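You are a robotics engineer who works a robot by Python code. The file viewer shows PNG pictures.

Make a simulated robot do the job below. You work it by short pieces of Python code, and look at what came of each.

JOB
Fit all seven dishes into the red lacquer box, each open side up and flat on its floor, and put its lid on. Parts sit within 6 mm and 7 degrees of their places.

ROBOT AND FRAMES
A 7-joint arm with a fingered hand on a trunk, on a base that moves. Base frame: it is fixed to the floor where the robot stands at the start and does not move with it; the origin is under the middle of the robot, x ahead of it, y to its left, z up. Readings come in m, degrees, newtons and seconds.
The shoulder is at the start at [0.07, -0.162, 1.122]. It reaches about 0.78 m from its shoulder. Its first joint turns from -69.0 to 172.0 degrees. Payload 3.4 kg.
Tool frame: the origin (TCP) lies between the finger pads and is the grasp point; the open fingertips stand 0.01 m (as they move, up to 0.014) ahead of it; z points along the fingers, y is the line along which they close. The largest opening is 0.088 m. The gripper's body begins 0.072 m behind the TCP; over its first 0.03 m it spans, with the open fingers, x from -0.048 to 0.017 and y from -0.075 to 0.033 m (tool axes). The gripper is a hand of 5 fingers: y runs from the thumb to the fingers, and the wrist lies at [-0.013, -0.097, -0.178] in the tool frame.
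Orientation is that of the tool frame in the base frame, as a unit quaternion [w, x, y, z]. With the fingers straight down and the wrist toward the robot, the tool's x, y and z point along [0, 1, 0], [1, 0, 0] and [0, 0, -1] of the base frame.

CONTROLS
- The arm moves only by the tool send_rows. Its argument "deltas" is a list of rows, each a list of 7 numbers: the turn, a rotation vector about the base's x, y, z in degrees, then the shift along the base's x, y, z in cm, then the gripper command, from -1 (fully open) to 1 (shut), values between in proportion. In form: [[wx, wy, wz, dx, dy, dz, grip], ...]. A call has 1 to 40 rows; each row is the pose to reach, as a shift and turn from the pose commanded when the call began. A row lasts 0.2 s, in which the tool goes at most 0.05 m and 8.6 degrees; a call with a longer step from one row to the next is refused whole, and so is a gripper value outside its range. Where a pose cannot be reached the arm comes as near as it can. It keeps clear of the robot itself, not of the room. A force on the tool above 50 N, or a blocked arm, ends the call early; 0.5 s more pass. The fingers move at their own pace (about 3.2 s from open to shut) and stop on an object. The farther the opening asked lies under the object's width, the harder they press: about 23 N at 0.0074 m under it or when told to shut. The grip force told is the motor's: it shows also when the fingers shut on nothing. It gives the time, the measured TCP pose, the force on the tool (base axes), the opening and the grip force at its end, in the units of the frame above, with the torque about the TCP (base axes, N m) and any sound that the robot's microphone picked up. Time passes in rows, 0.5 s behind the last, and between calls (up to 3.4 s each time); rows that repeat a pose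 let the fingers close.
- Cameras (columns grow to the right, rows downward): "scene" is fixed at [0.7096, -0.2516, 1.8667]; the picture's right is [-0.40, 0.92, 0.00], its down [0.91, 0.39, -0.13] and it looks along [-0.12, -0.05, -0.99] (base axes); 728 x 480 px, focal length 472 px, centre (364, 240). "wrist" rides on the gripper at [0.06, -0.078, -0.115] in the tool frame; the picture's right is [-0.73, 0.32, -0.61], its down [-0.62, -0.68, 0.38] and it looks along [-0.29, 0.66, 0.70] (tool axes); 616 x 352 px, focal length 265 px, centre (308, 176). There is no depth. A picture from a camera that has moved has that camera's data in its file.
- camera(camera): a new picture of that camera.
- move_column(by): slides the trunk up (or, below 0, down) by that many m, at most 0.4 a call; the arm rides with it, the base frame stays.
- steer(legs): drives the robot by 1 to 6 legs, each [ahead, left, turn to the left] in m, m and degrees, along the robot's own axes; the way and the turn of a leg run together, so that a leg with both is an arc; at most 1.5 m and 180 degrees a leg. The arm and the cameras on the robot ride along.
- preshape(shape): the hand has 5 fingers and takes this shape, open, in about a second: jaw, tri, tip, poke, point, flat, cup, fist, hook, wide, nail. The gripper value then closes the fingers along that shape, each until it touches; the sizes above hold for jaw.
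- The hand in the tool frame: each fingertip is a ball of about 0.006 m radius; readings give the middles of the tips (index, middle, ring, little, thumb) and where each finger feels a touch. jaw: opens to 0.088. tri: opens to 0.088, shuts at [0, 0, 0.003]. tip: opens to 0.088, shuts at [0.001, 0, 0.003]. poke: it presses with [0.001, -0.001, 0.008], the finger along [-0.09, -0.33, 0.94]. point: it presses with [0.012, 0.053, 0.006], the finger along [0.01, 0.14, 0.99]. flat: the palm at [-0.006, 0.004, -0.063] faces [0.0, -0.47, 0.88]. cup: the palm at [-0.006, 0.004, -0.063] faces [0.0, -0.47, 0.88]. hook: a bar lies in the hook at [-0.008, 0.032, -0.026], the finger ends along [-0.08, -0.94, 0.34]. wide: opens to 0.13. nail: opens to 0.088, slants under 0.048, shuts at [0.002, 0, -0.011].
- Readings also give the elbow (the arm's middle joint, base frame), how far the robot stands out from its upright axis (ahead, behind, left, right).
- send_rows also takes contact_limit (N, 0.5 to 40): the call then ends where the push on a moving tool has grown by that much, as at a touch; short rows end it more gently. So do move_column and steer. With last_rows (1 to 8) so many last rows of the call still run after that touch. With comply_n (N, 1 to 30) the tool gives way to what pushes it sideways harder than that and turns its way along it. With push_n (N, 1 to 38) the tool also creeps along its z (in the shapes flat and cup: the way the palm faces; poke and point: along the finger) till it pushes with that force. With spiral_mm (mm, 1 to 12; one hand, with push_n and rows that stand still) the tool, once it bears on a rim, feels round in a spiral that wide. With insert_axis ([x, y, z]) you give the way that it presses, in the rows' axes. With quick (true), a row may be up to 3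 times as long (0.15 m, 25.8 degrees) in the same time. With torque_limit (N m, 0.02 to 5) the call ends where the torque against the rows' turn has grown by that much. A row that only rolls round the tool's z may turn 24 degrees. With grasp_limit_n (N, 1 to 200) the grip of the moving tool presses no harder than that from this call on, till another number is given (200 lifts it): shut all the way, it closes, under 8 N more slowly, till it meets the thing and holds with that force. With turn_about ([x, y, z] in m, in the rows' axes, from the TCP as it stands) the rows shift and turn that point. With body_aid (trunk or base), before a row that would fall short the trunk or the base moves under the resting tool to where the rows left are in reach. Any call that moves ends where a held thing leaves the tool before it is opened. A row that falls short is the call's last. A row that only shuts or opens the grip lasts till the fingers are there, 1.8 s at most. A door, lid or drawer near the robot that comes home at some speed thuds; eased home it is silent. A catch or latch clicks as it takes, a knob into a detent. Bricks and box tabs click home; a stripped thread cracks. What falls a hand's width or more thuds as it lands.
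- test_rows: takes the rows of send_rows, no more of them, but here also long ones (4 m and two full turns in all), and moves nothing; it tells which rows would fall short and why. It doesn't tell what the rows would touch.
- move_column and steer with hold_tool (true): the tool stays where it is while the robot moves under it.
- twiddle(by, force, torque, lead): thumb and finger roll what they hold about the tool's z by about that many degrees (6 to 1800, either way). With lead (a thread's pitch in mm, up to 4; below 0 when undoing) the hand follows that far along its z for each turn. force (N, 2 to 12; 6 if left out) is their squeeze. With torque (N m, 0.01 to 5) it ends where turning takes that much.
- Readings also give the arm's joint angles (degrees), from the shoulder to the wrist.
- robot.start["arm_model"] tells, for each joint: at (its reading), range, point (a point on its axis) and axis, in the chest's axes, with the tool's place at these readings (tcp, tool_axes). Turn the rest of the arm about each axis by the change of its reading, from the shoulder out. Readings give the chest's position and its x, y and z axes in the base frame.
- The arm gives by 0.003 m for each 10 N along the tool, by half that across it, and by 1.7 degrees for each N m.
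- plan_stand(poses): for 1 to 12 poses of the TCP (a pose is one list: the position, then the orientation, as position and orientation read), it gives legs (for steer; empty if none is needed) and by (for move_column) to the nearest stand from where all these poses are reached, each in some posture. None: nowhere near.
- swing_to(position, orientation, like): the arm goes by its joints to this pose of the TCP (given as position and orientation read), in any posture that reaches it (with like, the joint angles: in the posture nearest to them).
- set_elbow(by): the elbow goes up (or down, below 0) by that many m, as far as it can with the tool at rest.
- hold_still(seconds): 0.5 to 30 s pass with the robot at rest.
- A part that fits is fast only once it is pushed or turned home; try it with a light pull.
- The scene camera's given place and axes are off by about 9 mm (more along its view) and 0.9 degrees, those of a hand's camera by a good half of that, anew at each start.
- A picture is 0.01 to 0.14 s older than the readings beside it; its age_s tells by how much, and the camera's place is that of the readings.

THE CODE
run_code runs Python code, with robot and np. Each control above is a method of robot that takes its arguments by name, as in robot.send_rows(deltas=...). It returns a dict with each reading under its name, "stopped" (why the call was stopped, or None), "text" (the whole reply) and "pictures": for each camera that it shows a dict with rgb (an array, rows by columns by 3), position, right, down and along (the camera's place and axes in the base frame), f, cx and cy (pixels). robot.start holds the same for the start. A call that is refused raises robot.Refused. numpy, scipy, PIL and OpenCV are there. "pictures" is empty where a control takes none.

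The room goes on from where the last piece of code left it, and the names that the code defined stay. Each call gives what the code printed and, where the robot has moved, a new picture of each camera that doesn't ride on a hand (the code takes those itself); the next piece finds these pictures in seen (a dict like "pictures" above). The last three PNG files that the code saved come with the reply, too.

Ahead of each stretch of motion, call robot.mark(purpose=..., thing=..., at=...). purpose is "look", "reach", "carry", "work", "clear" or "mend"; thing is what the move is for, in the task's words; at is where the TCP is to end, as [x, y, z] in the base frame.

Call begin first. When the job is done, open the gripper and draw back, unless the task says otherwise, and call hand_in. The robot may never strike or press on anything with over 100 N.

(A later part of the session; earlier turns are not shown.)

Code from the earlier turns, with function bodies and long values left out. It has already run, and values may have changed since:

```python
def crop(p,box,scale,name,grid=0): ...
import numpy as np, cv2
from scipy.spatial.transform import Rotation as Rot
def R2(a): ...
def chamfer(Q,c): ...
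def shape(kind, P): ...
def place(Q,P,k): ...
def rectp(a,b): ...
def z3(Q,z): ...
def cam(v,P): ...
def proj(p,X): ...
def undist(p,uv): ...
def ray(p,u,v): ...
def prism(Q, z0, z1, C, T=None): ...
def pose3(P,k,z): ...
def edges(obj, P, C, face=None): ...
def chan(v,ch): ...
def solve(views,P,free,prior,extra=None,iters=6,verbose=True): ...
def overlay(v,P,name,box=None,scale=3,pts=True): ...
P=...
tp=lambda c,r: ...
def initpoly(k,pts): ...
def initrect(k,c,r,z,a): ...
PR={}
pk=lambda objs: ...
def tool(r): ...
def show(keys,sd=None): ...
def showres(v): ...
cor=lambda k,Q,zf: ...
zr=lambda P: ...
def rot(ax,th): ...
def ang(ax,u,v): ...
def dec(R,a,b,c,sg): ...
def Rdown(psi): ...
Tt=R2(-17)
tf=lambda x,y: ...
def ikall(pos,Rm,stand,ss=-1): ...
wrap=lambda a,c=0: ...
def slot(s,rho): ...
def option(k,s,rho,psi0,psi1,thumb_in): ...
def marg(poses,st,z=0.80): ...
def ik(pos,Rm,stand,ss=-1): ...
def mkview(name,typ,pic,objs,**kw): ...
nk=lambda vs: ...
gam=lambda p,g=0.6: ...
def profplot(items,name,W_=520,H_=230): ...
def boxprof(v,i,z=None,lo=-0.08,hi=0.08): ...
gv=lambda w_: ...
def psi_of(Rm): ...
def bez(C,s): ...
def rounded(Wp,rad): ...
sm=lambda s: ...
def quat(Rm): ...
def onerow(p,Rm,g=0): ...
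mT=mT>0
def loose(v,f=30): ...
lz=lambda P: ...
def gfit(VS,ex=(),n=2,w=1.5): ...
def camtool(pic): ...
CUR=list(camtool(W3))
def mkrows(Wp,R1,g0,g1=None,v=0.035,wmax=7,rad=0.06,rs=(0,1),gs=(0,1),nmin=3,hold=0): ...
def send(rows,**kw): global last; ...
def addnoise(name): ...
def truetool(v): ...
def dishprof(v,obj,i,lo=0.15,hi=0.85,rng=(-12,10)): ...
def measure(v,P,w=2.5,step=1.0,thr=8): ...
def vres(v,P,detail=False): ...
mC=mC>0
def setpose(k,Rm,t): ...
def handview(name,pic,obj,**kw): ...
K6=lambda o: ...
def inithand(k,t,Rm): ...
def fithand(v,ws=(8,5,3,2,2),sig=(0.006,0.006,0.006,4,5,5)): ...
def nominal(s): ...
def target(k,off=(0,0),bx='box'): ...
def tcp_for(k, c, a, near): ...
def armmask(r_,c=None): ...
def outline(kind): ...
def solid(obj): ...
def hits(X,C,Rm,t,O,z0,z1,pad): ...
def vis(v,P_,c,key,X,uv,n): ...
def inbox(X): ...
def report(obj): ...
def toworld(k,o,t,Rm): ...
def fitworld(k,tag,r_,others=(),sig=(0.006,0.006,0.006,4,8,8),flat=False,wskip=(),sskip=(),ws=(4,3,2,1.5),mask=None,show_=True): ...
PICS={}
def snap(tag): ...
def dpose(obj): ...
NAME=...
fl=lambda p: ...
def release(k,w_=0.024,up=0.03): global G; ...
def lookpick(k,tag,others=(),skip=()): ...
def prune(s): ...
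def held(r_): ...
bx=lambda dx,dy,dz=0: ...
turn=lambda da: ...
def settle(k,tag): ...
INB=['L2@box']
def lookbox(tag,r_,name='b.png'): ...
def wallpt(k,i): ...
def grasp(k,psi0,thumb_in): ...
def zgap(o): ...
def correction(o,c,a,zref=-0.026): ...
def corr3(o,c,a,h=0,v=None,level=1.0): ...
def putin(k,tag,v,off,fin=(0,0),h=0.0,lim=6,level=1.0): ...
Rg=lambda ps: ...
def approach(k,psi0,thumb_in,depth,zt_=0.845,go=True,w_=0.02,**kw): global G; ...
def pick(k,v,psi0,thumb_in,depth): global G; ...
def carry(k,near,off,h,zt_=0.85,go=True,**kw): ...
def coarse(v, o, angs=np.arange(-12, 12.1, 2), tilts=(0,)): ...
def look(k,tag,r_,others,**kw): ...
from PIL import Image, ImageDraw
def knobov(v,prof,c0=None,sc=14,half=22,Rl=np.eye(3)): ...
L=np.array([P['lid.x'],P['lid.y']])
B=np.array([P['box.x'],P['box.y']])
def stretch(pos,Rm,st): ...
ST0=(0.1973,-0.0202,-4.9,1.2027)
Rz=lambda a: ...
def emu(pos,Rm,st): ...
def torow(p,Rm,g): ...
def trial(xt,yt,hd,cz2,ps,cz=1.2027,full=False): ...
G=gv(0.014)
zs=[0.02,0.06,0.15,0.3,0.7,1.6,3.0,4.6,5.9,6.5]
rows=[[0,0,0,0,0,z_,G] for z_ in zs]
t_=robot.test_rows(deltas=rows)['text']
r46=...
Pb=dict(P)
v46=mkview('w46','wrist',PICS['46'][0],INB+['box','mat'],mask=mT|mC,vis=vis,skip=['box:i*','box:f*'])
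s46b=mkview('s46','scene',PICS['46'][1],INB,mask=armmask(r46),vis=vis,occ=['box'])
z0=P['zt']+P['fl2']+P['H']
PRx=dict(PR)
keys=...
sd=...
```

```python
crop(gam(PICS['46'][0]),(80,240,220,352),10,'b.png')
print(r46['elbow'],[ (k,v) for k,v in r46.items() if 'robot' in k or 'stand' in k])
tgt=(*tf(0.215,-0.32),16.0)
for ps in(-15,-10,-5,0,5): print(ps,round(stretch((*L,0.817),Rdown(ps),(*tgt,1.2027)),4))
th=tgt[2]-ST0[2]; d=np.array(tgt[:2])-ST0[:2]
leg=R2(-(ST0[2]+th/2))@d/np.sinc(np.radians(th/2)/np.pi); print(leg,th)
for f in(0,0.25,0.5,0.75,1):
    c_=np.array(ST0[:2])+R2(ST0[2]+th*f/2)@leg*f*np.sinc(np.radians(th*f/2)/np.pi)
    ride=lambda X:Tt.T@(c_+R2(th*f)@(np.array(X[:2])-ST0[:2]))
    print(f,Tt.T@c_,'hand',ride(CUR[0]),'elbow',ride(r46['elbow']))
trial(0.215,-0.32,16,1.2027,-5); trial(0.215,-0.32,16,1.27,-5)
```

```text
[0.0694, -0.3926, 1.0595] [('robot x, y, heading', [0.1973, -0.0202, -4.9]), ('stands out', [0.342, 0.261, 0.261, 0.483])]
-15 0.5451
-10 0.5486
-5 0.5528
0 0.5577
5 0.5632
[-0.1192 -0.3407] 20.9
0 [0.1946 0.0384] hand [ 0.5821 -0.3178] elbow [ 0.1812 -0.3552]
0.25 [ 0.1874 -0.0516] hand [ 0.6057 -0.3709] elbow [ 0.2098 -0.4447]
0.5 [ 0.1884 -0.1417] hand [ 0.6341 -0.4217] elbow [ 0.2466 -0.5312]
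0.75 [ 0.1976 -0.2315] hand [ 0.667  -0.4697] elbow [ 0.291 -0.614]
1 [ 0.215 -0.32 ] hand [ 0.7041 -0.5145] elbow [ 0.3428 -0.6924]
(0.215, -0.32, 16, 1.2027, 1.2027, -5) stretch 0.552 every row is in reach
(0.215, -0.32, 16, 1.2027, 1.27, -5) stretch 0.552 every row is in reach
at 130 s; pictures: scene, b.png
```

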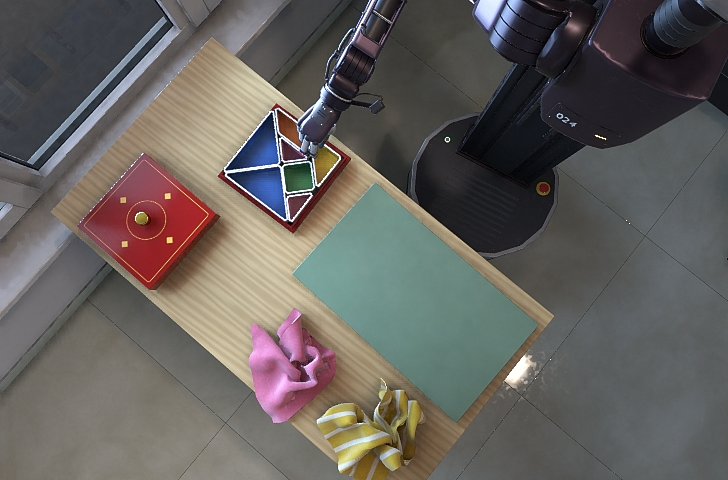

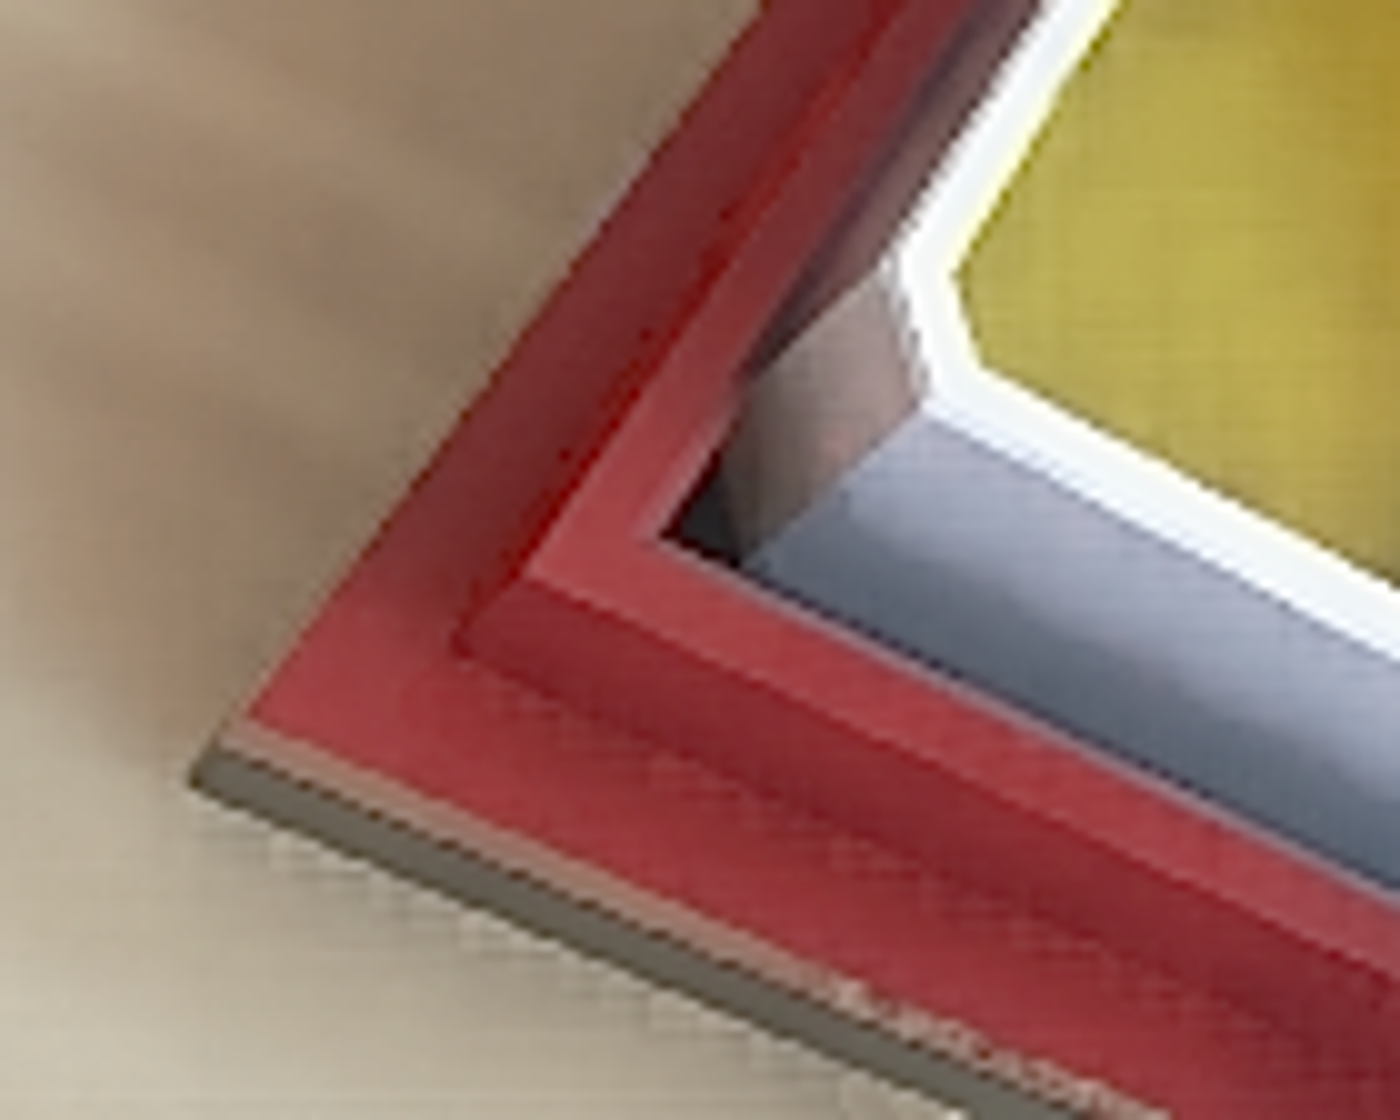

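```python
robot.mark(purpose='reach',thing='lid',at=fl([*L,0.817]))
r47=robot.steer(legs=[[float(leg[0]),float(leg[1]),float(th)]]); print(r47['text'],r47['stopped'])
CUR[:]=camtool(robot.camera(camera='wrist')['pictures']['wrist']); print(CUR[0],psi_of(CUR[1]))
snap('47'); Image.fromarray(PICS['47'][0]['rgb']).resize((1848,1056),Image.BICUBIC).save('a.png')
```

```text
clock: 132.7
position: [0.5262, -0.6927, 0.8593]
orientation: [0.104, 0.675, 0.722, 0.114]
force: [0.3, 0.2, -0.1]
moment: [0.01, -0.01, 0.01]
grip_width: 0.0147
grip_force: 0.1
shape: tri
fingertips: [[0.0083, 0.0132, 0.0044], [-0.0087, 0.0128, 0.0026], [-0.0207, -0.0058, -0.0473], [-0.0302, -0.0062, -0.0519], [0.0, -0.0136, 0.0025]]
joint angles: [-55.6, 43.3, 35.4, 121.0, 32.4, -27.6, 26.2]
elbow: [0.1294, -0.7637, 1.0611]
trunk travel left (down, up): [-0.688, 0.252]
robot x, y, heading: [0.1091, -0.3691, 16.4]
stands out: [0.342, 0.261, 0.261, 0.483]
chest position: [0.1109, -0.3703, 1.2024]
chest axes: [[0.9591, 0.2831, 0.0009], [-0.2831, 0.9591, 0.0027], [-0.0001, -0.0028, 1.0]] None
[ 0.5262 -0.6949  0.8595] 3.6848238579440125
at 133 s; pictures: scene, a.png
```

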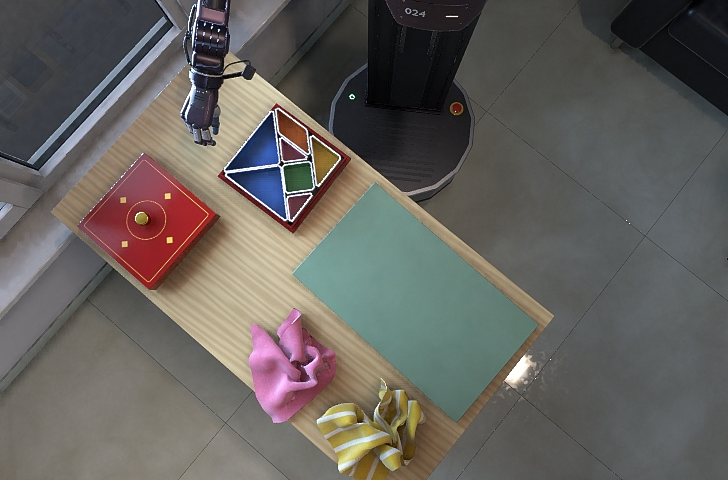

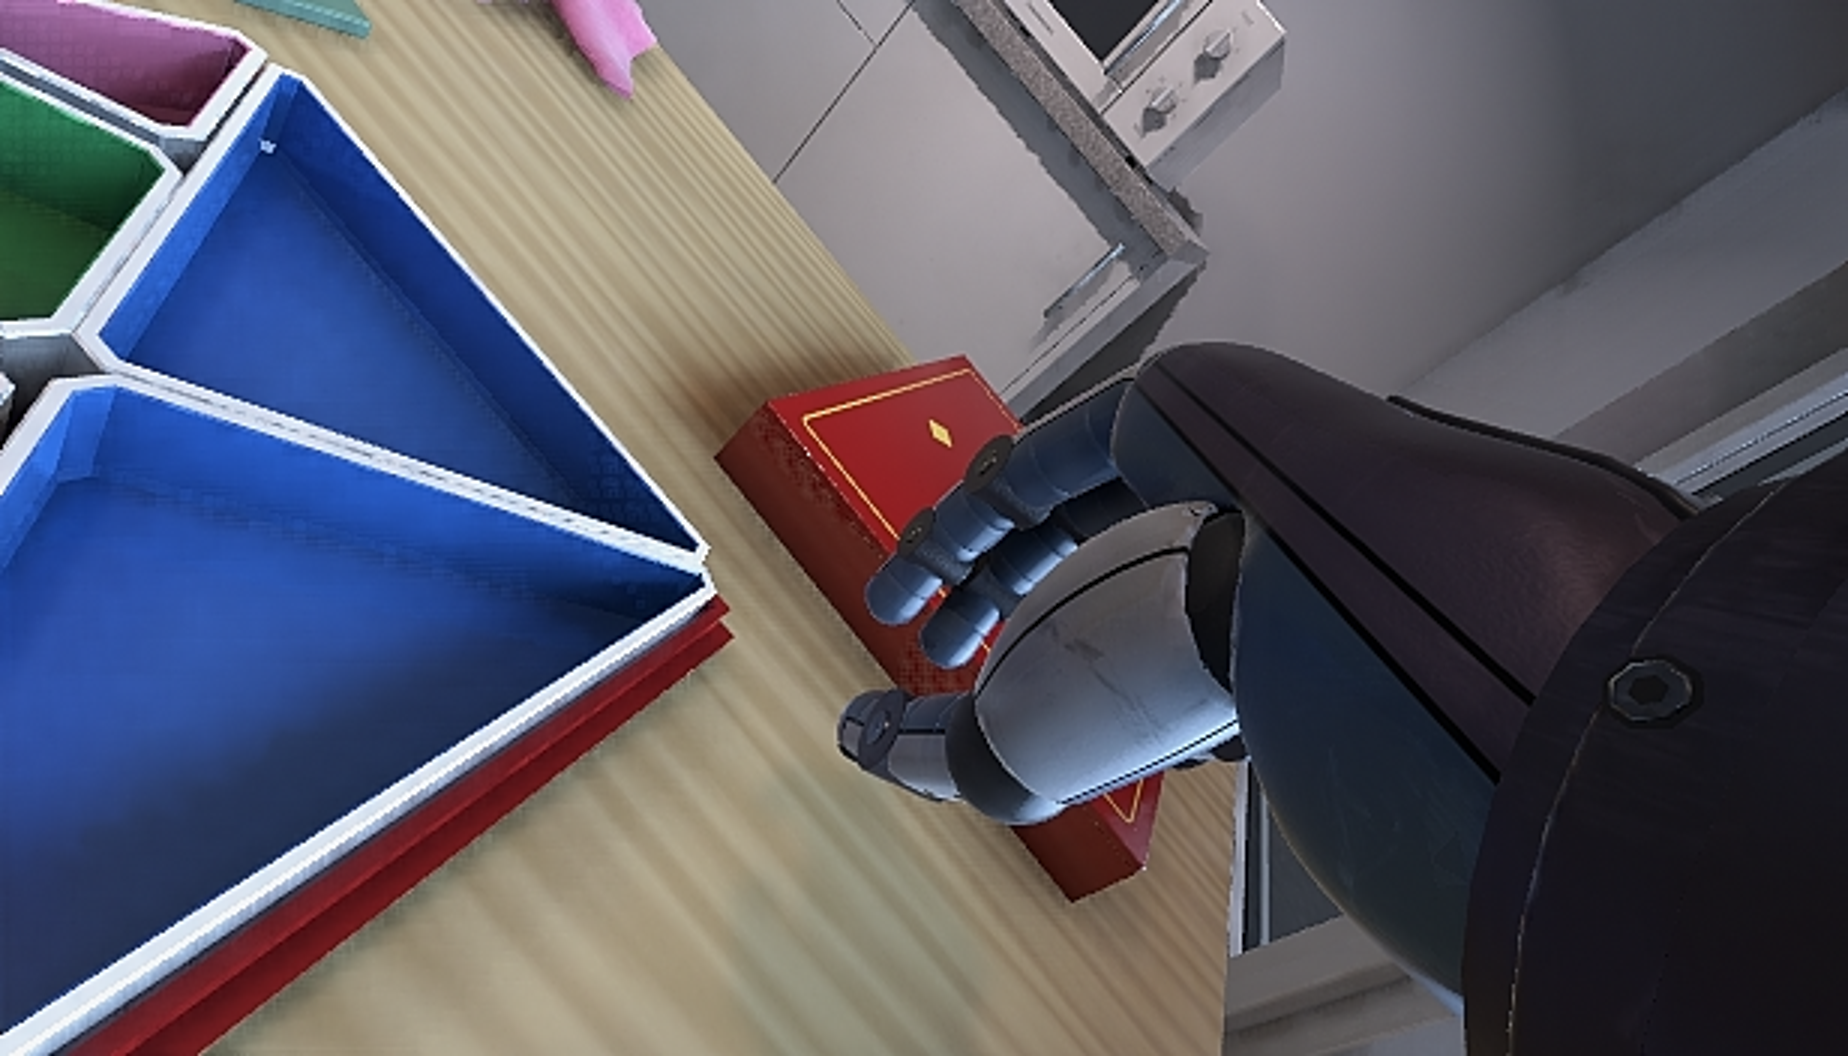

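```python
ST0=(0.1091,-0.3691,16.4,1.2024)
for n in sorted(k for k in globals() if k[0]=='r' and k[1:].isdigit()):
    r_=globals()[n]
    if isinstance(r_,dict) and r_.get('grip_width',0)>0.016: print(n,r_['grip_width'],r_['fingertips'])
v47=mkview('w47','wrist',PICS['47'][0],INB+['box','mat','lid'],mask=mT|mC,vis=vis,skip=['box:i*','box:f*'])
s47=mkview('s47','scene',PICS['47'][1],INB+['box','lid'],mask=armmask(r47),vis=vis,skip=['box:f*','box:i*','box:l*'])
keys=pk(['lid'])+['lo','lH','lg']; PRx=dict(PR); PRx.update({q:(P[q],1 if q.endswith('.a') else 0.002) for q in keys}); show(keys)
for w_ in(4,3,2,1.5):
    for v in(v47,s47):
        measure(v,P,w=min(w_,2) if v is s47 else w_)
        for key in list(v['obs']):
            if '@box:o' in key or '@box:p' in key: del v['obs'][key]
    sd=solve([v47,s47],P,keys+nk([v47]),PRx,iters=8,verbose=False)
show(sd,sd); showres(v47); showres(s47)
overlay(v47,P,'a.png',None,3); overlay(s47,P,'b.png',(60,90,360,300),5)
print(truetool(v47)[0],CUR[0])
```

```text
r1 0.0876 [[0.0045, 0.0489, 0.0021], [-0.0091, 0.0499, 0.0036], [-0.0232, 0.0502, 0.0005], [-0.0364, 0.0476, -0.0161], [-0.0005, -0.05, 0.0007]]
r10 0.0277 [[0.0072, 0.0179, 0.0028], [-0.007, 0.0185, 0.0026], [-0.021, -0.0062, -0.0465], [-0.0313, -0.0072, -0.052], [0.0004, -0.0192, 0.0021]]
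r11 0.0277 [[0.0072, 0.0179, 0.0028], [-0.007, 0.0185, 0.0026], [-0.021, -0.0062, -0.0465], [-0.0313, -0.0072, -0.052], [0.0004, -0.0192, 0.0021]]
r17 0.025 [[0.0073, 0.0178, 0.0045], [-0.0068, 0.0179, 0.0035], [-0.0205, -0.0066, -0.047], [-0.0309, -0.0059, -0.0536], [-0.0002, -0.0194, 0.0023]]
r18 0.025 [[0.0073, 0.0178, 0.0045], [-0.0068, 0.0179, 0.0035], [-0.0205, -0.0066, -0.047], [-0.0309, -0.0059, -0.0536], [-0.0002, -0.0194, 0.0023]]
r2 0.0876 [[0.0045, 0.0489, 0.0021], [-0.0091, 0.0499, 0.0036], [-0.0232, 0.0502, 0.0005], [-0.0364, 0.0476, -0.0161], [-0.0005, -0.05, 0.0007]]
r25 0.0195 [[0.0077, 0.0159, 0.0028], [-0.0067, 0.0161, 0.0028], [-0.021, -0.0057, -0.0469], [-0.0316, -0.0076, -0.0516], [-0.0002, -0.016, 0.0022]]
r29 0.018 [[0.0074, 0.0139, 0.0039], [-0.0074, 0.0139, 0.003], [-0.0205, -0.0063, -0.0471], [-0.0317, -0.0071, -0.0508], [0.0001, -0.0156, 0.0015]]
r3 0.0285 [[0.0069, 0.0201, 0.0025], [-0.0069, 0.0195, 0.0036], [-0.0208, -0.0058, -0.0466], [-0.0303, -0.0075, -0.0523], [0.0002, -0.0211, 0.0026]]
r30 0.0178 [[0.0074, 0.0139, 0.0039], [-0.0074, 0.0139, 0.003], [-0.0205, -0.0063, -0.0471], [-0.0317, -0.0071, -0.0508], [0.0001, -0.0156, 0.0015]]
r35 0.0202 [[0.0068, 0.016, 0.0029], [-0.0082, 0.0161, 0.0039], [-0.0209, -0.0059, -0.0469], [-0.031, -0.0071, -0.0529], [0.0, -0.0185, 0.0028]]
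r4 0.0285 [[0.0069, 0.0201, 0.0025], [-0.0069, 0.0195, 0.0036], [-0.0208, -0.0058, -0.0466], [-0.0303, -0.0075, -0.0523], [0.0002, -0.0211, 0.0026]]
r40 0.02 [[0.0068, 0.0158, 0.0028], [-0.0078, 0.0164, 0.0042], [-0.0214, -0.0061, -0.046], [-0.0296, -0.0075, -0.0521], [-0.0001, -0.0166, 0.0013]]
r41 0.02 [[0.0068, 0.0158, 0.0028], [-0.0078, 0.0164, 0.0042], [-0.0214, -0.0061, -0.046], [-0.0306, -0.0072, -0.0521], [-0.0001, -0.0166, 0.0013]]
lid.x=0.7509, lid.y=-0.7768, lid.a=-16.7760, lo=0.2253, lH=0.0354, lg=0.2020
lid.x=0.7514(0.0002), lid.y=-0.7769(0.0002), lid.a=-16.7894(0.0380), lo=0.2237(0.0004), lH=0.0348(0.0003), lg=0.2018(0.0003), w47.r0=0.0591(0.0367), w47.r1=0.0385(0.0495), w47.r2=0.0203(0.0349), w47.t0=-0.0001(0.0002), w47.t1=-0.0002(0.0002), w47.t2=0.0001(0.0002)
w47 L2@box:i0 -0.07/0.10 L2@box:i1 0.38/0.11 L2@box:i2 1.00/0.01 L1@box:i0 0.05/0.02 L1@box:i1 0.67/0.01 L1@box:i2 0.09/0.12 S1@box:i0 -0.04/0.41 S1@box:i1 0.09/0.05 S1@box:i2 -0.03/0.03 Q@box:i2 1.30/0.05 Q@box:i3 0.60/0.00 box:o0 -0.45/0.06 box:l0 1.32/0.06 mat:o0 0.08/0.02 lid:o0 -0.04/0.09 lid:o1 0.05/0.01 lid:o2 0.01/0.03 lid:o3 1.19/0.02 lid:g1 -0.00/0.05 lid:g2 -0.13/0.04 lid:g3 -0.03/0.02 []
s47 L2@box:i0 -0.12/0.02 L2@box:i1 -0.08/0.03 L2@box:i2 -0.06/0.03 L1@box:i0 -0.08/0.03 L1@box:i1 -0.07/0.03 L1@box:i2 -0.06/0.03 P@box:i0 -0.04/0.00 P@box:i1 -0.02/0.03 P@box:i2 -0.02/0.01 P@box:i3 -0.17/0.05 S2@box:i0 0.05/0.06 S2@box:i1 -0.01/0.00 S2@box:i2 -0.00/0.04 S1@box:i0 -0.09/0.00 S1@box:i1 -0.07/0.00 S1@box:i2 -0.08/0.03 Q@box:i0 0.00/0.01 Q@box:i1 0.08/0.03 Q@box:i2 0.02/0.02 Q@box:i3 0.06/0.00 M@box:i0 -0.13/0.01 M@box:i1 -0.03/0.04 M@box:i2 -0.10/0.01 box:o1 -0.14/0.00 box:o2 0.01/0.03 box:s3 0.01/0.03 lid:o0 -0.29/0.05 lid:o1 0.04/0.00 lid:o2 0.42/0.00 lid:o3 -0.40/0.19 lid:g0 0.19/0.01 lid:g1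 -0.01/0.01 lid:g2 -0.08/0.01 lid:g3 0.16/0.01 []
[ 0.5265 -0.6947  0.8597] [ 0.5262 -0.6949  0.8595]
at 133 s; pictures: a.png, b.png
```

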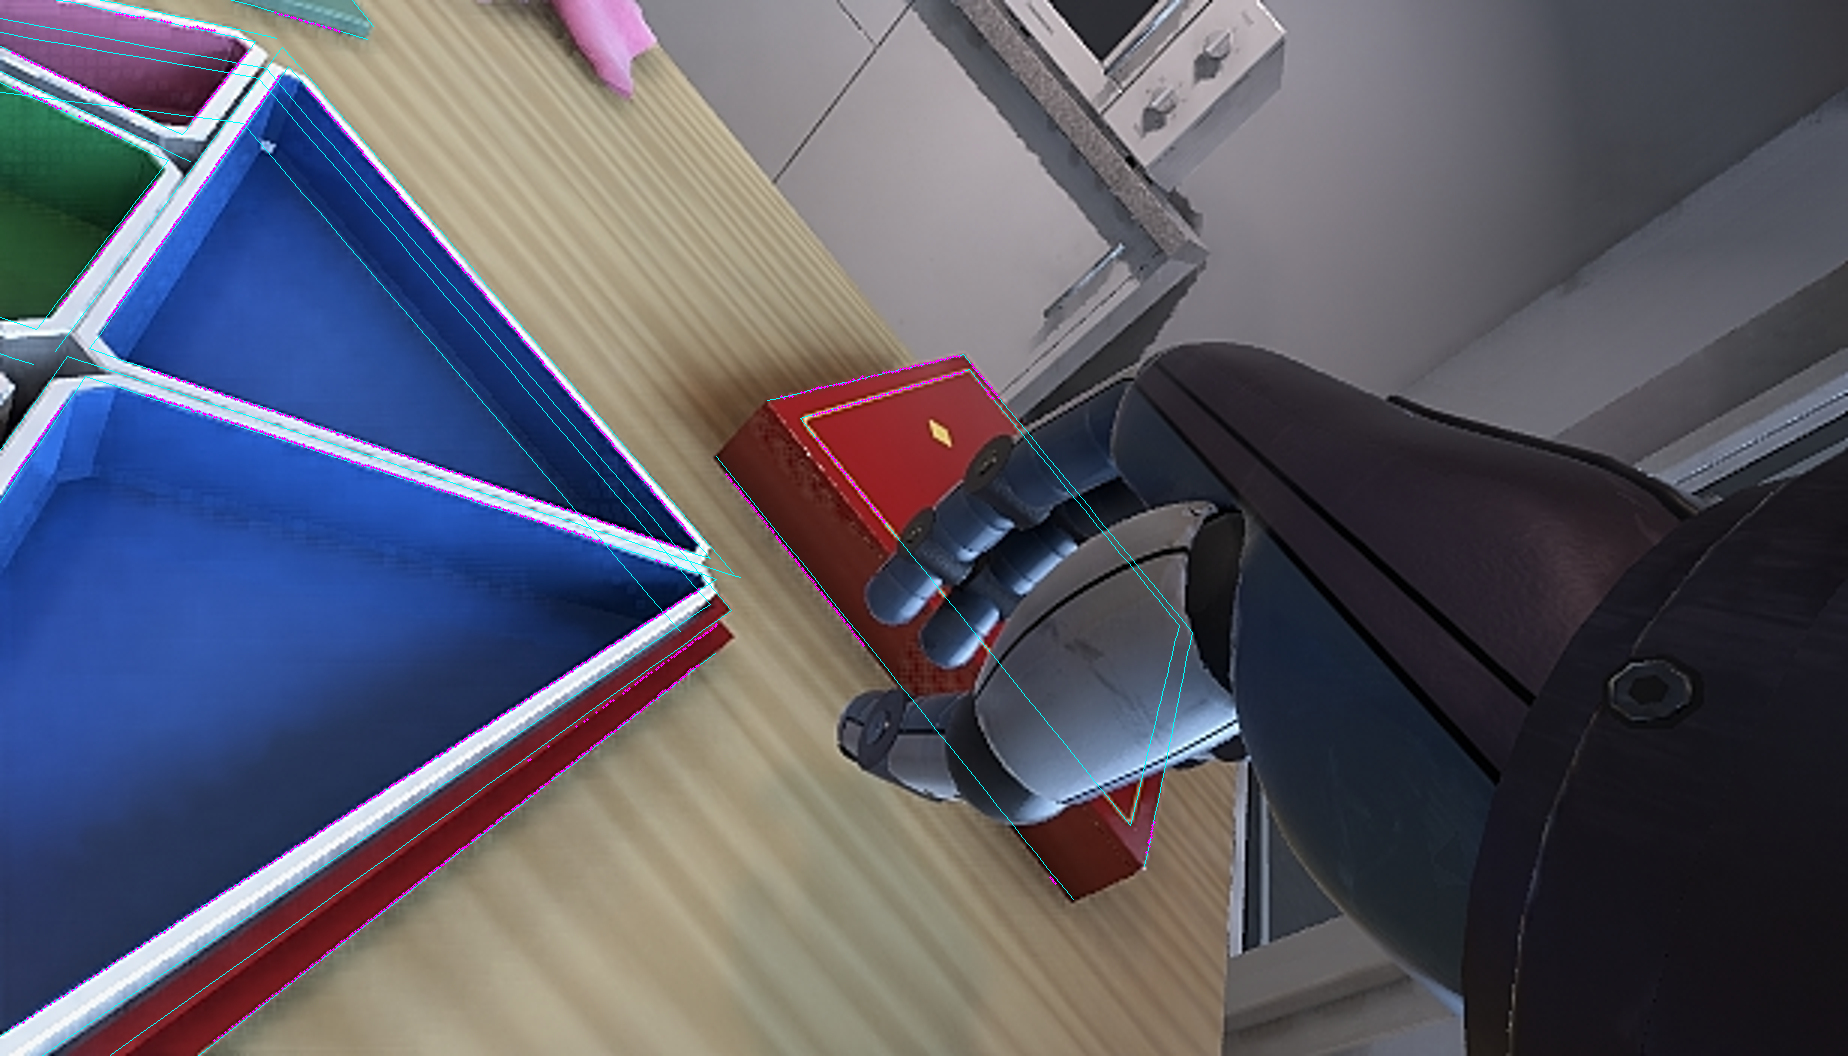

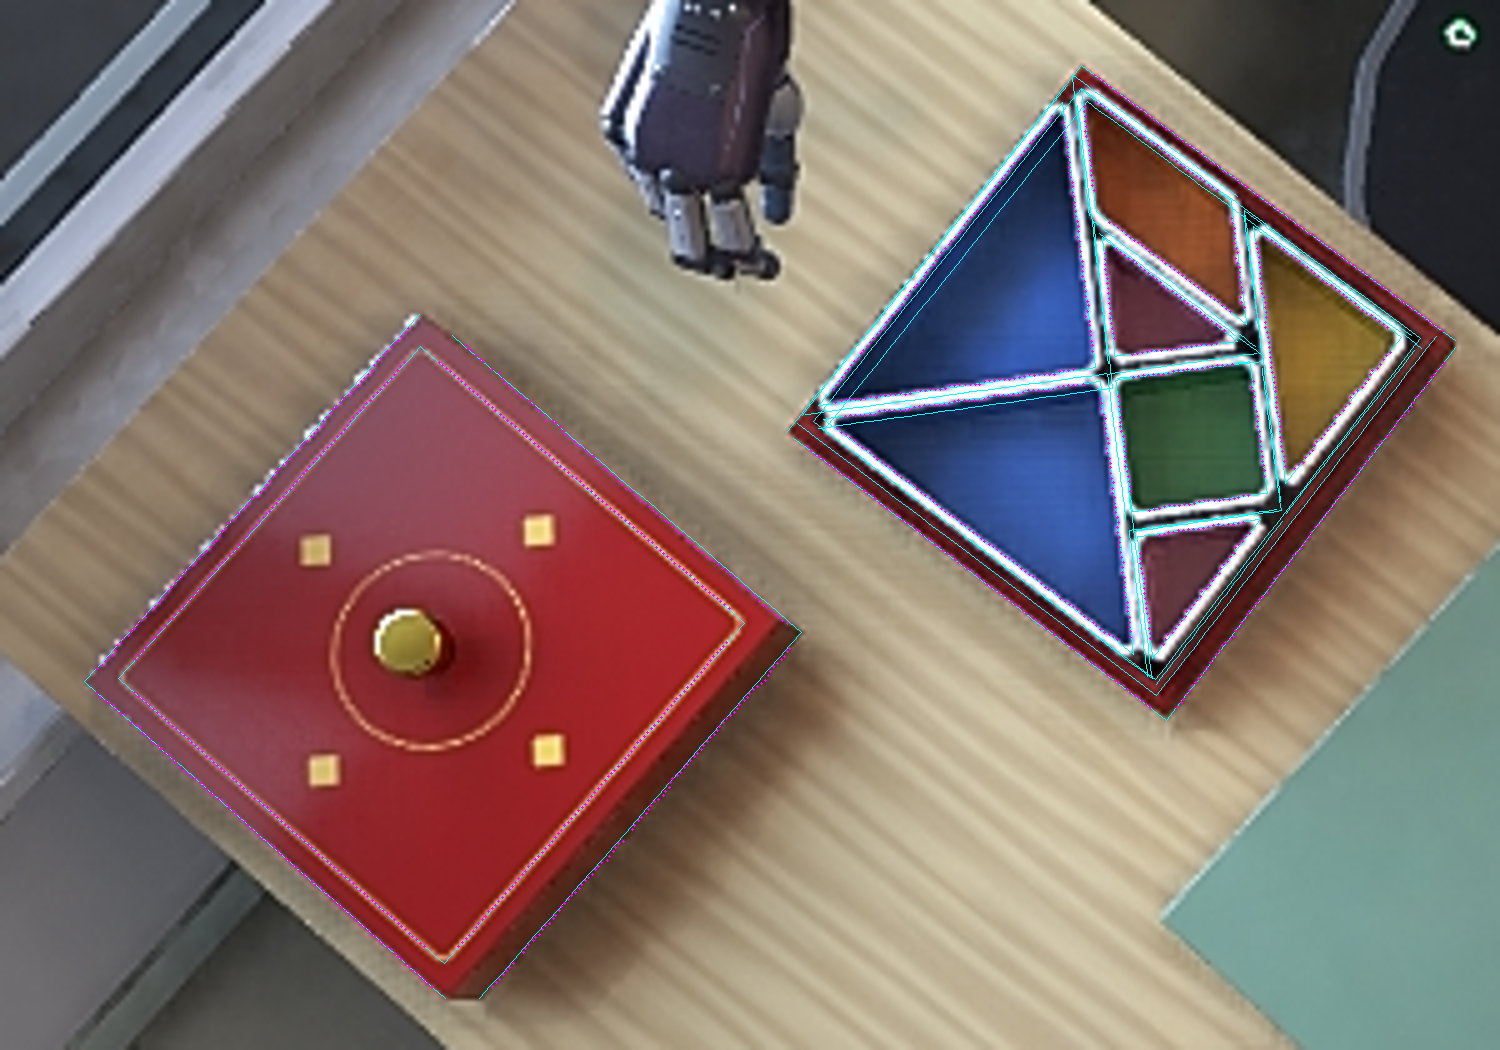

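```python
P['lo']=0.2245;P['lH']=0.0351; L=np.array([P['lid.x'],P['lid.y']]); B=np.array([P['box.x'],P['box.y']])
PS=-6; zg=0.8165; print(stretch((*L,zg),Rdown(PS),ST0))
rows=mkrows([np.r_[L,0.853],np.r_[L,zg]],Rdown(PS),G,gv(0.050),v=0.03,rad=0.028,rs=(0,0.65),gs=(0.05,0.6))
t_=robot.test_rows(deltas=rows)['text']; print(t_); print(np.round(rows,2))
if t_.startswith('every'):
    robot.mark(purpose='reach',thing='lid',at=fl([*L,zg])); G=gv(0.050)
    r48=send(rows); snap('48'); Image.fromarray(PICS['48'][0]['rgb']).resize((1848,1056),Image.BICUBIC).save('a.png')
```

```text
0.5543738869001259
every row is in reach
fingertips at the last pose, as now bent (base frame): [[0.765, -0.769, 0.812], [0.764, -0.785, 0.813], [0.743, -0.796, 0.863], [0.742, -0.805, 0.868], [0.737, -0.774, 0.814]]
[[ 0.    0.21 -0.12  0.37 -0.13 -0.01  0.65]
 [ 0.    0.93 -0.51  1.4  -0.51 -0.04  0.54]
 [ 0.01  2.36 -1.3   2.97 -1.08 -0.09  0.44]
 [ 0.02  4.63 -2.54  4.99 -1.82 -0.14  0.33]
 [ 0.04  7.66 -4.21  7.34 -2.67 -0.21  0.22]
 [ 0.06 11.08 -6.09  9.91 -3.61 -0.29  0.12]
 [ 0.08 14.35 -7.88 12.59 -4.58 -0.37  0.01]
 [ 0.09 16.87 -9.26 15.27 -5.56 -0.44 -0.09]
 [ 0.09 17.57 -9.65 17.84 -6.49 -0.52 -0.14]
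 [ 0.09 17.57 -9.65 20.19 -7.35 -0.59 -0.14]
 [ 0.09 17.57 -9.65 22.07 -8.03 -1.27 -0.14]
 [ 0.09 17.57 -9.65 22.52 -8.19 -2.82 -0.14]
 [ 0.09 17.57 -9.65 22.52 -8.19 -3.91 -0.14]
 [ 0.09 17.57 -9.65 22.52 -8.19 -4.3  -0.14]]
clock: 136.6
position: [0.7507, -0.7764, 0.8169]
orientation: [0.0, 0.743, 0.669, 0.002]
force: [0.0, 0.2, -0.1]
moment: [-0.02, 0.02, 0.0]
grip_width: 0.0488
grip_force: 0.0
fingertips: [[0.0077, 0.0295, 0.004], [-0.0073, 0.0314, 0.0028], [-0.0207, -0.0058, -0.0473], [-0.0302, -0.0062, -0.0519], [-0.001, -0.031, 0.0013]]
joint angles: [30.5, 54.5, -17.8, 44.7, 60.7, -43.3, -6.8]
chest position: [0.1128, -0.3688, 1.2002] | stopped: None
CUR [ 0.7525 -0.7773  0.8168] -6.26 [ 0.0005 -0.0005 -1.    ]
at 137 s; pictures: scene, a.png
```

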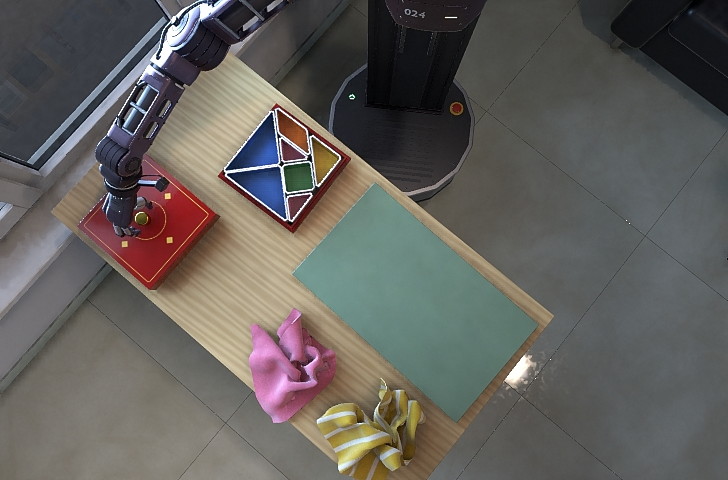

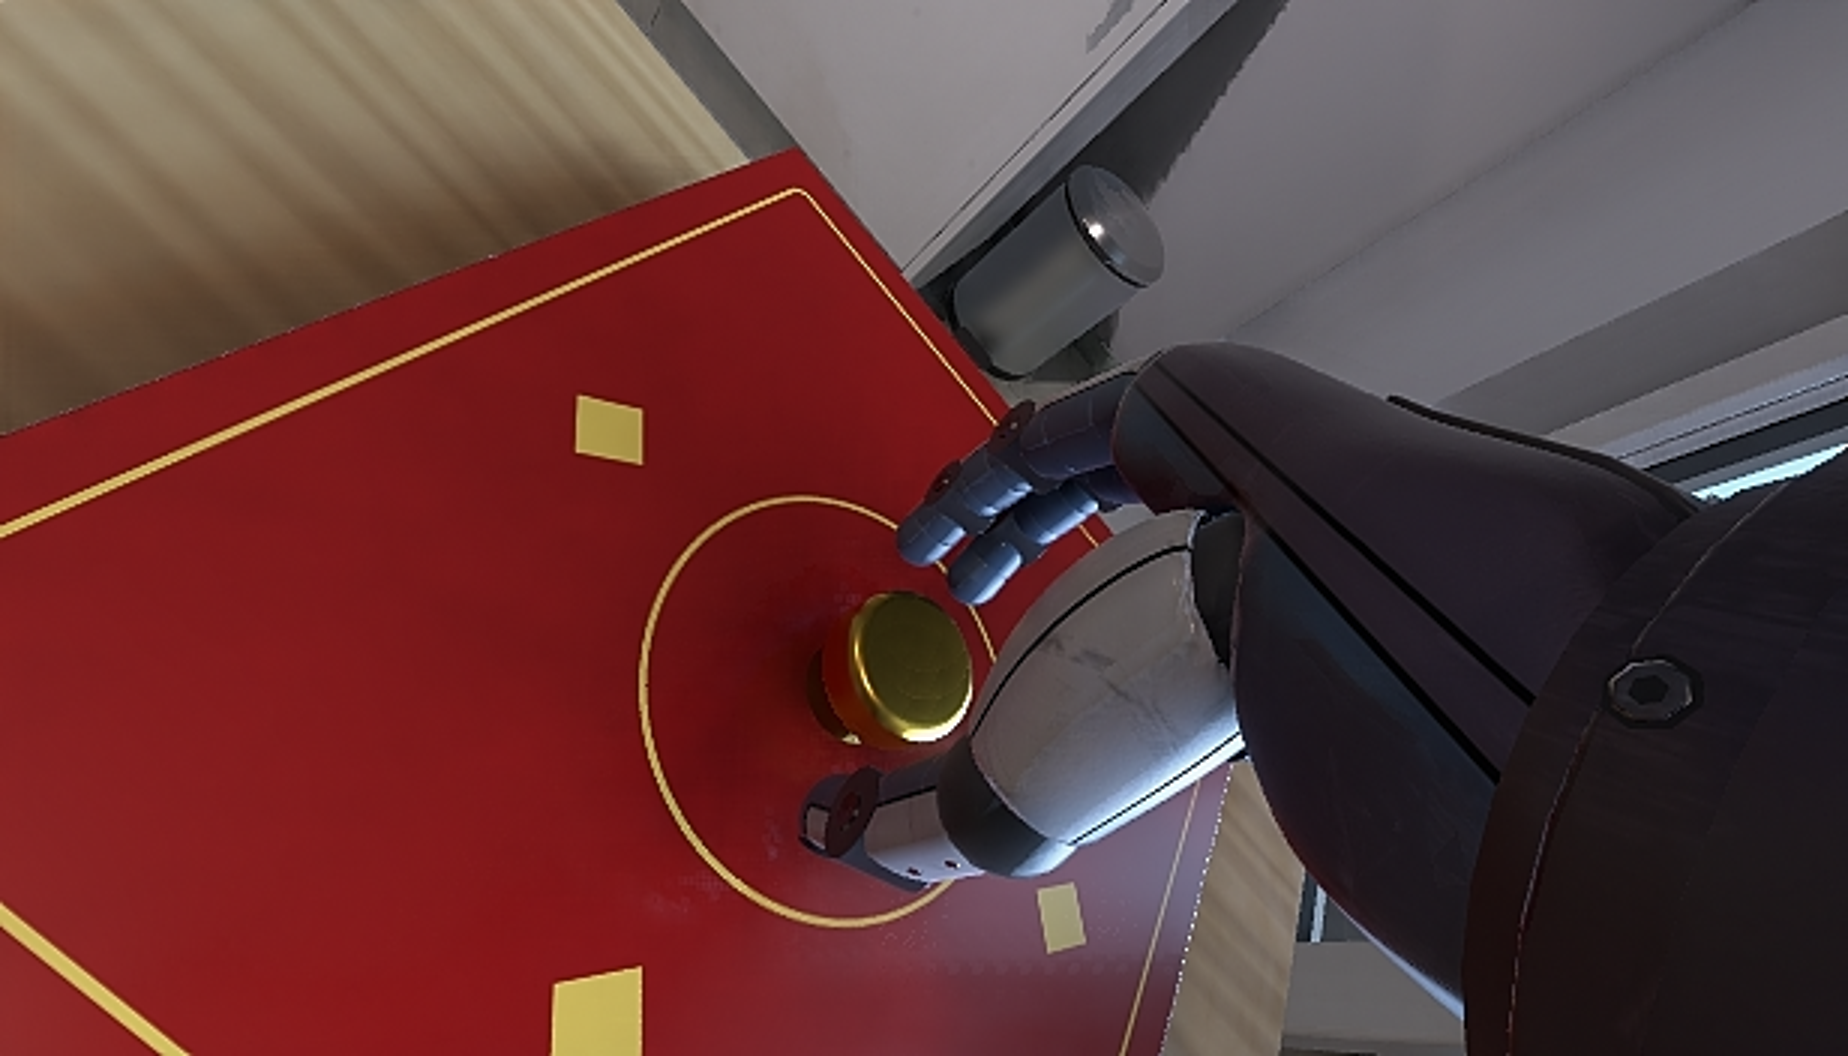

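```python
mL=np.zeros((352,616),np.uint8)
cv2.fillPoly(mL,[(np.array([(880,540),(1000,390),(1170,330),(1848,330),(1848,1056),(1460,1056),(1240,790),(1050,895),(900,905),(785,850),(790,650)])/3).astype(np.int32)],1); mL=mL>0
v48=mkview('w48','wrist',PICS['48'][0],['lid'],mask=mL,vis=vis)
PRx=dict(PR); PRx.update({'lo':(P['lo'],0.002)})
for w_ in(4,3,2,1.5):
    measure(v48,P,w=w_); sd=solve([v48],P,nk([v48])+['lo'],PRx,iters=8,verbose=False)
show(sd,sd); showres(v48); overlay(v48,P,'a.png',None,3)
t,Rm=truetool(v48); print(t,psi_of(Rm),Rm[:,2],'lid top centre in tool',Rm.T@(np.r_[L,P['zt']+P['lH']]-t))
knobov(v48,[(0.011,0),(0.015,0.013),(0.015,0.021),(0.013,0.023)],sc=10,half=45).save('b.png')
```

```text
w48.r0=-0.0773(0.0571), w48.r1=0.0625(0.0997), w48.r2=0.0051(0.0675), w48.t0=-0.0001(0.0004), w48.t1=0.0002(0.0003), w48.t2=-0.0005(0.0002), lo=0.2246(0.0004)
w48 lid:o0 -0.43/0.12 lid:o1 0.55/0.04 lid:o2 -0.21/0.03 lid:g0 0.22/0.02 lid:g1 -0.21/0.02 lid:g2 0.05/0.03 lid:g3 0.09/0.04 []
[ 0.7519 -0.7774  0.817 ] -6.335283117526774 [ 0.0002 -0.0016 -1.    ] lid top centre in tool [ 0.0004 -0.0006  0.0191]
at 137 s; pictures: a.png, b.png
```

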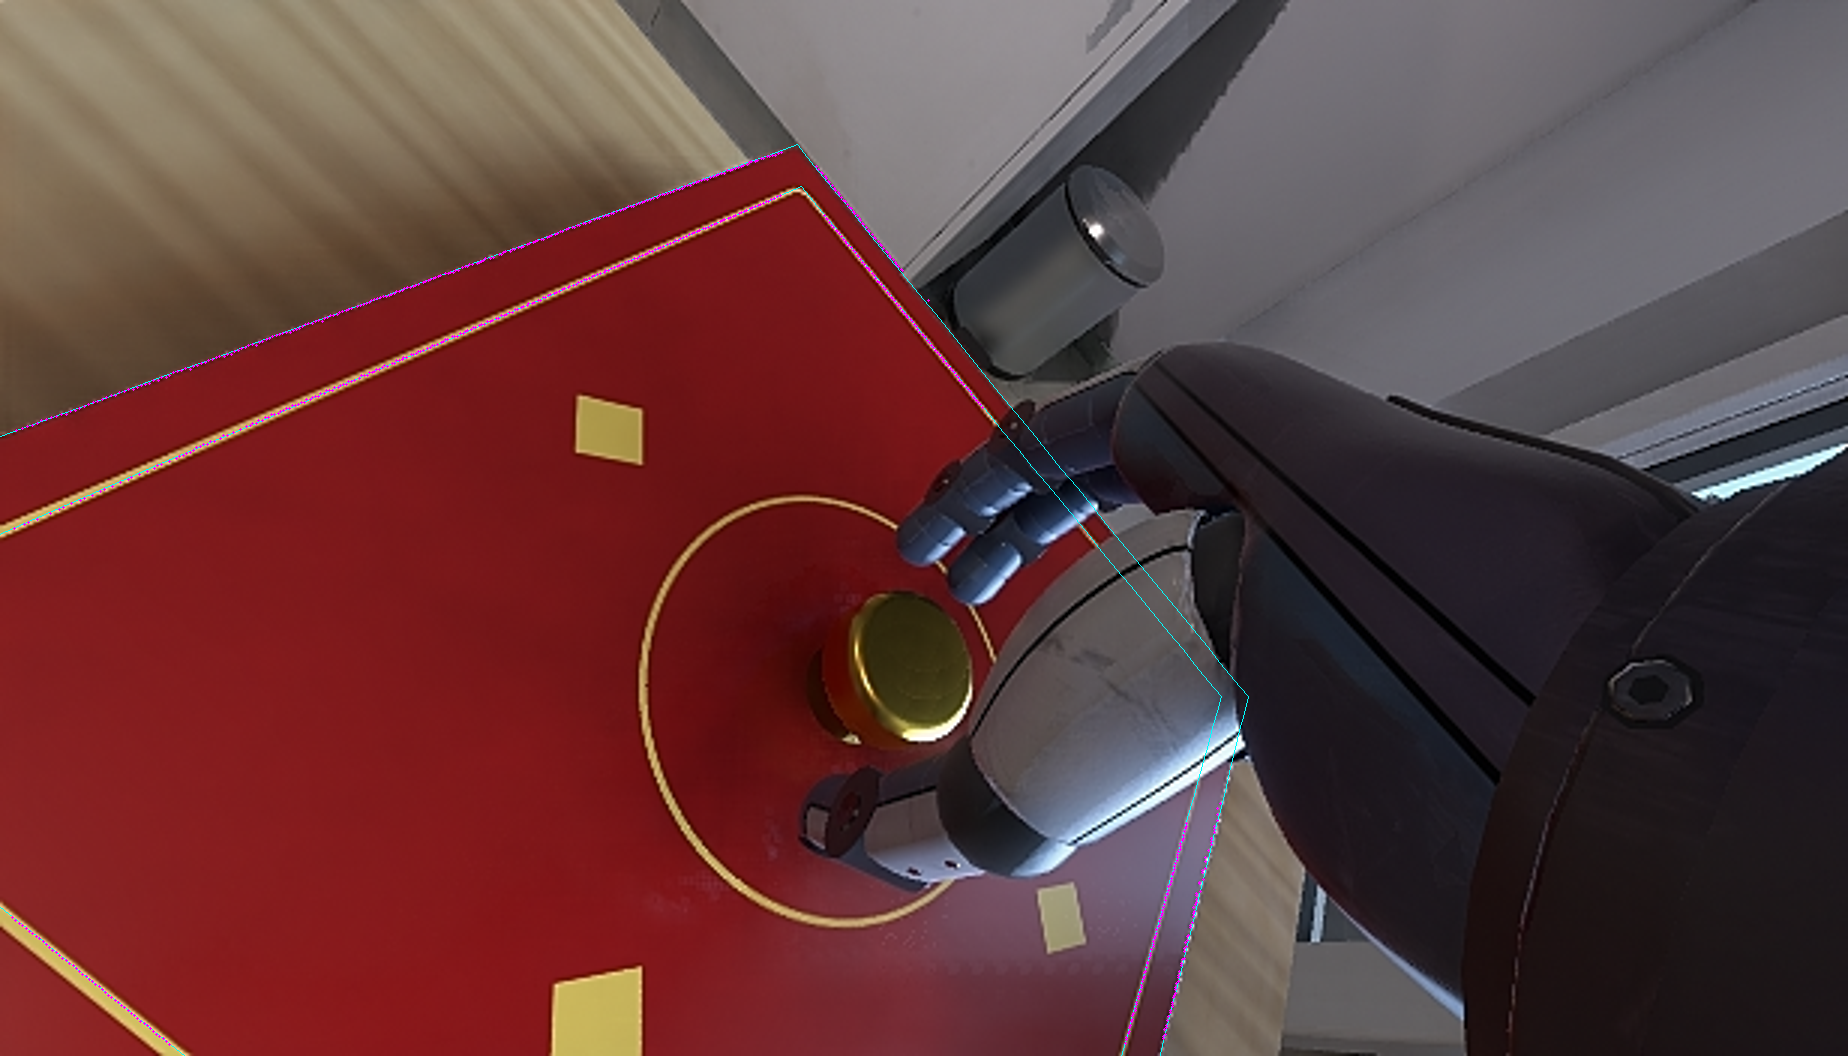

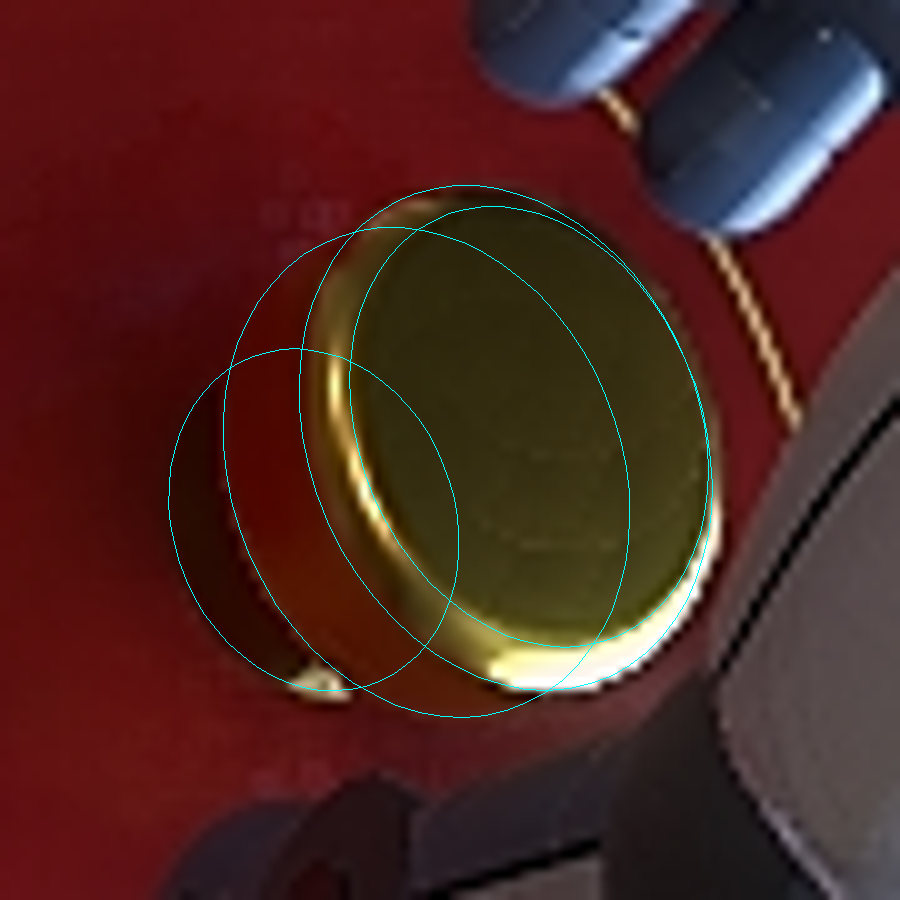

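```python
G=1.0
r49=send([[0,0,0,0,0,0,G]]); snap('49')
Image.fromarray(PICS['49'][0]['rgb']).resize((1848,1056),Image.BICUBIC).save('a.png')
def lidinhand(tag,init):
    # lid pose in the tool frame, from the wrist picture alone
    o='lid@'+tag; v=mkview('w'+tag,'wrist',PICS[tag][0],[o],mask=mL,vis=vis); t,Rm=truetool(v)
    setpose(o,Rm@init[0],Rm@init[1]+t); PRx=dict(PR); PRx.update({q:(P[q],s_) for q,s_ in zip(K6(o),(0.004,0.004,0.004,6,6,6))})
    for w_ in(10,7,4,3,2,1.5):
        measure(v,P,w=w_); sd=solve([v],P,K6(o),PRx,iters=8,verbose=False)
    showres(v); Rl,tl=pose3(P,o,0); out=(Rm.T@Rl,Rm.T@(tl-t))
    print('in tool',(out[1]*1000).round(1),'turn since grasp',np.degrees(Rot.from_matrix(out[0]@LH0[0].T).as_rotvec()).round(2)); show(K6(o)); overlay(v,P,'a.png',None,3)
    return out,v
t,Rm=truetool(v48); LH0=(Rm.T@Rz(P['lid.a']),Rm.T@(np.r_[L,P['zt']+P['lH']]-t))
LH,v49=lidinhand('49',LH0)
```

```text
clock: 138.6
position: [0.751, -0.7767, 0.8172]
orientation: [0.001, 0.745, 0.667, 0.002]
force: [1.9, -0.6, 0.6]
mean force: [0.37, 0.07, 0.35]
moment: [0.0, -0.04, -0.04]
grip_width: 0.0195
grip_force: 23.2
fingertips: [[0.0067, 0.016, 0.0034], [-0.0066, 0.0153, 0.0024], [-0.0209, -0.0062, -0.0513], [-0.0299, -0.0055, -0.0563], [0.0012, -0.018, 0.0019]]
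touch: [[0.0058, 0.0131, 0.0044], [-0.0055, 0.0136, 0.0031], -, -, [-0.0006, -0.0135, 0.0031]]
joint angles: [30.5, 54.5, -17.8, 44.7, 60.7, -43.3, -6.9]
chest position: [0.113, -0.3687, 1.2002] | stopped: None
CUR [ 0.7527 -0.7776  0.817 ] -6.31 [ 0.0014 -0.0005 -1.    ]

w49 lid@49:o0 -0.43/0.02 lid@49:o1 0.56/0.04 lid@49:o2 -0.22/0.04 lid@49:g0 0.29/0.01 lid@49:g1 -0.22/0.03 lid@49:g2 0.06/0.03 lid@49:g3 0.16/0.05 []
in tool [ 1.  -0.4 19.3] turn since grasp [ 0.02  0.01 -0.03]
lid@49.x=0.7525, lid@49.y=-0.7766, lid@49.z=0.7977, lid@49.a=-16.7386, lid@49.rx=0.0755, lid@49.ry=-0.0500
at 139 s; pictures: scene, a.png
```

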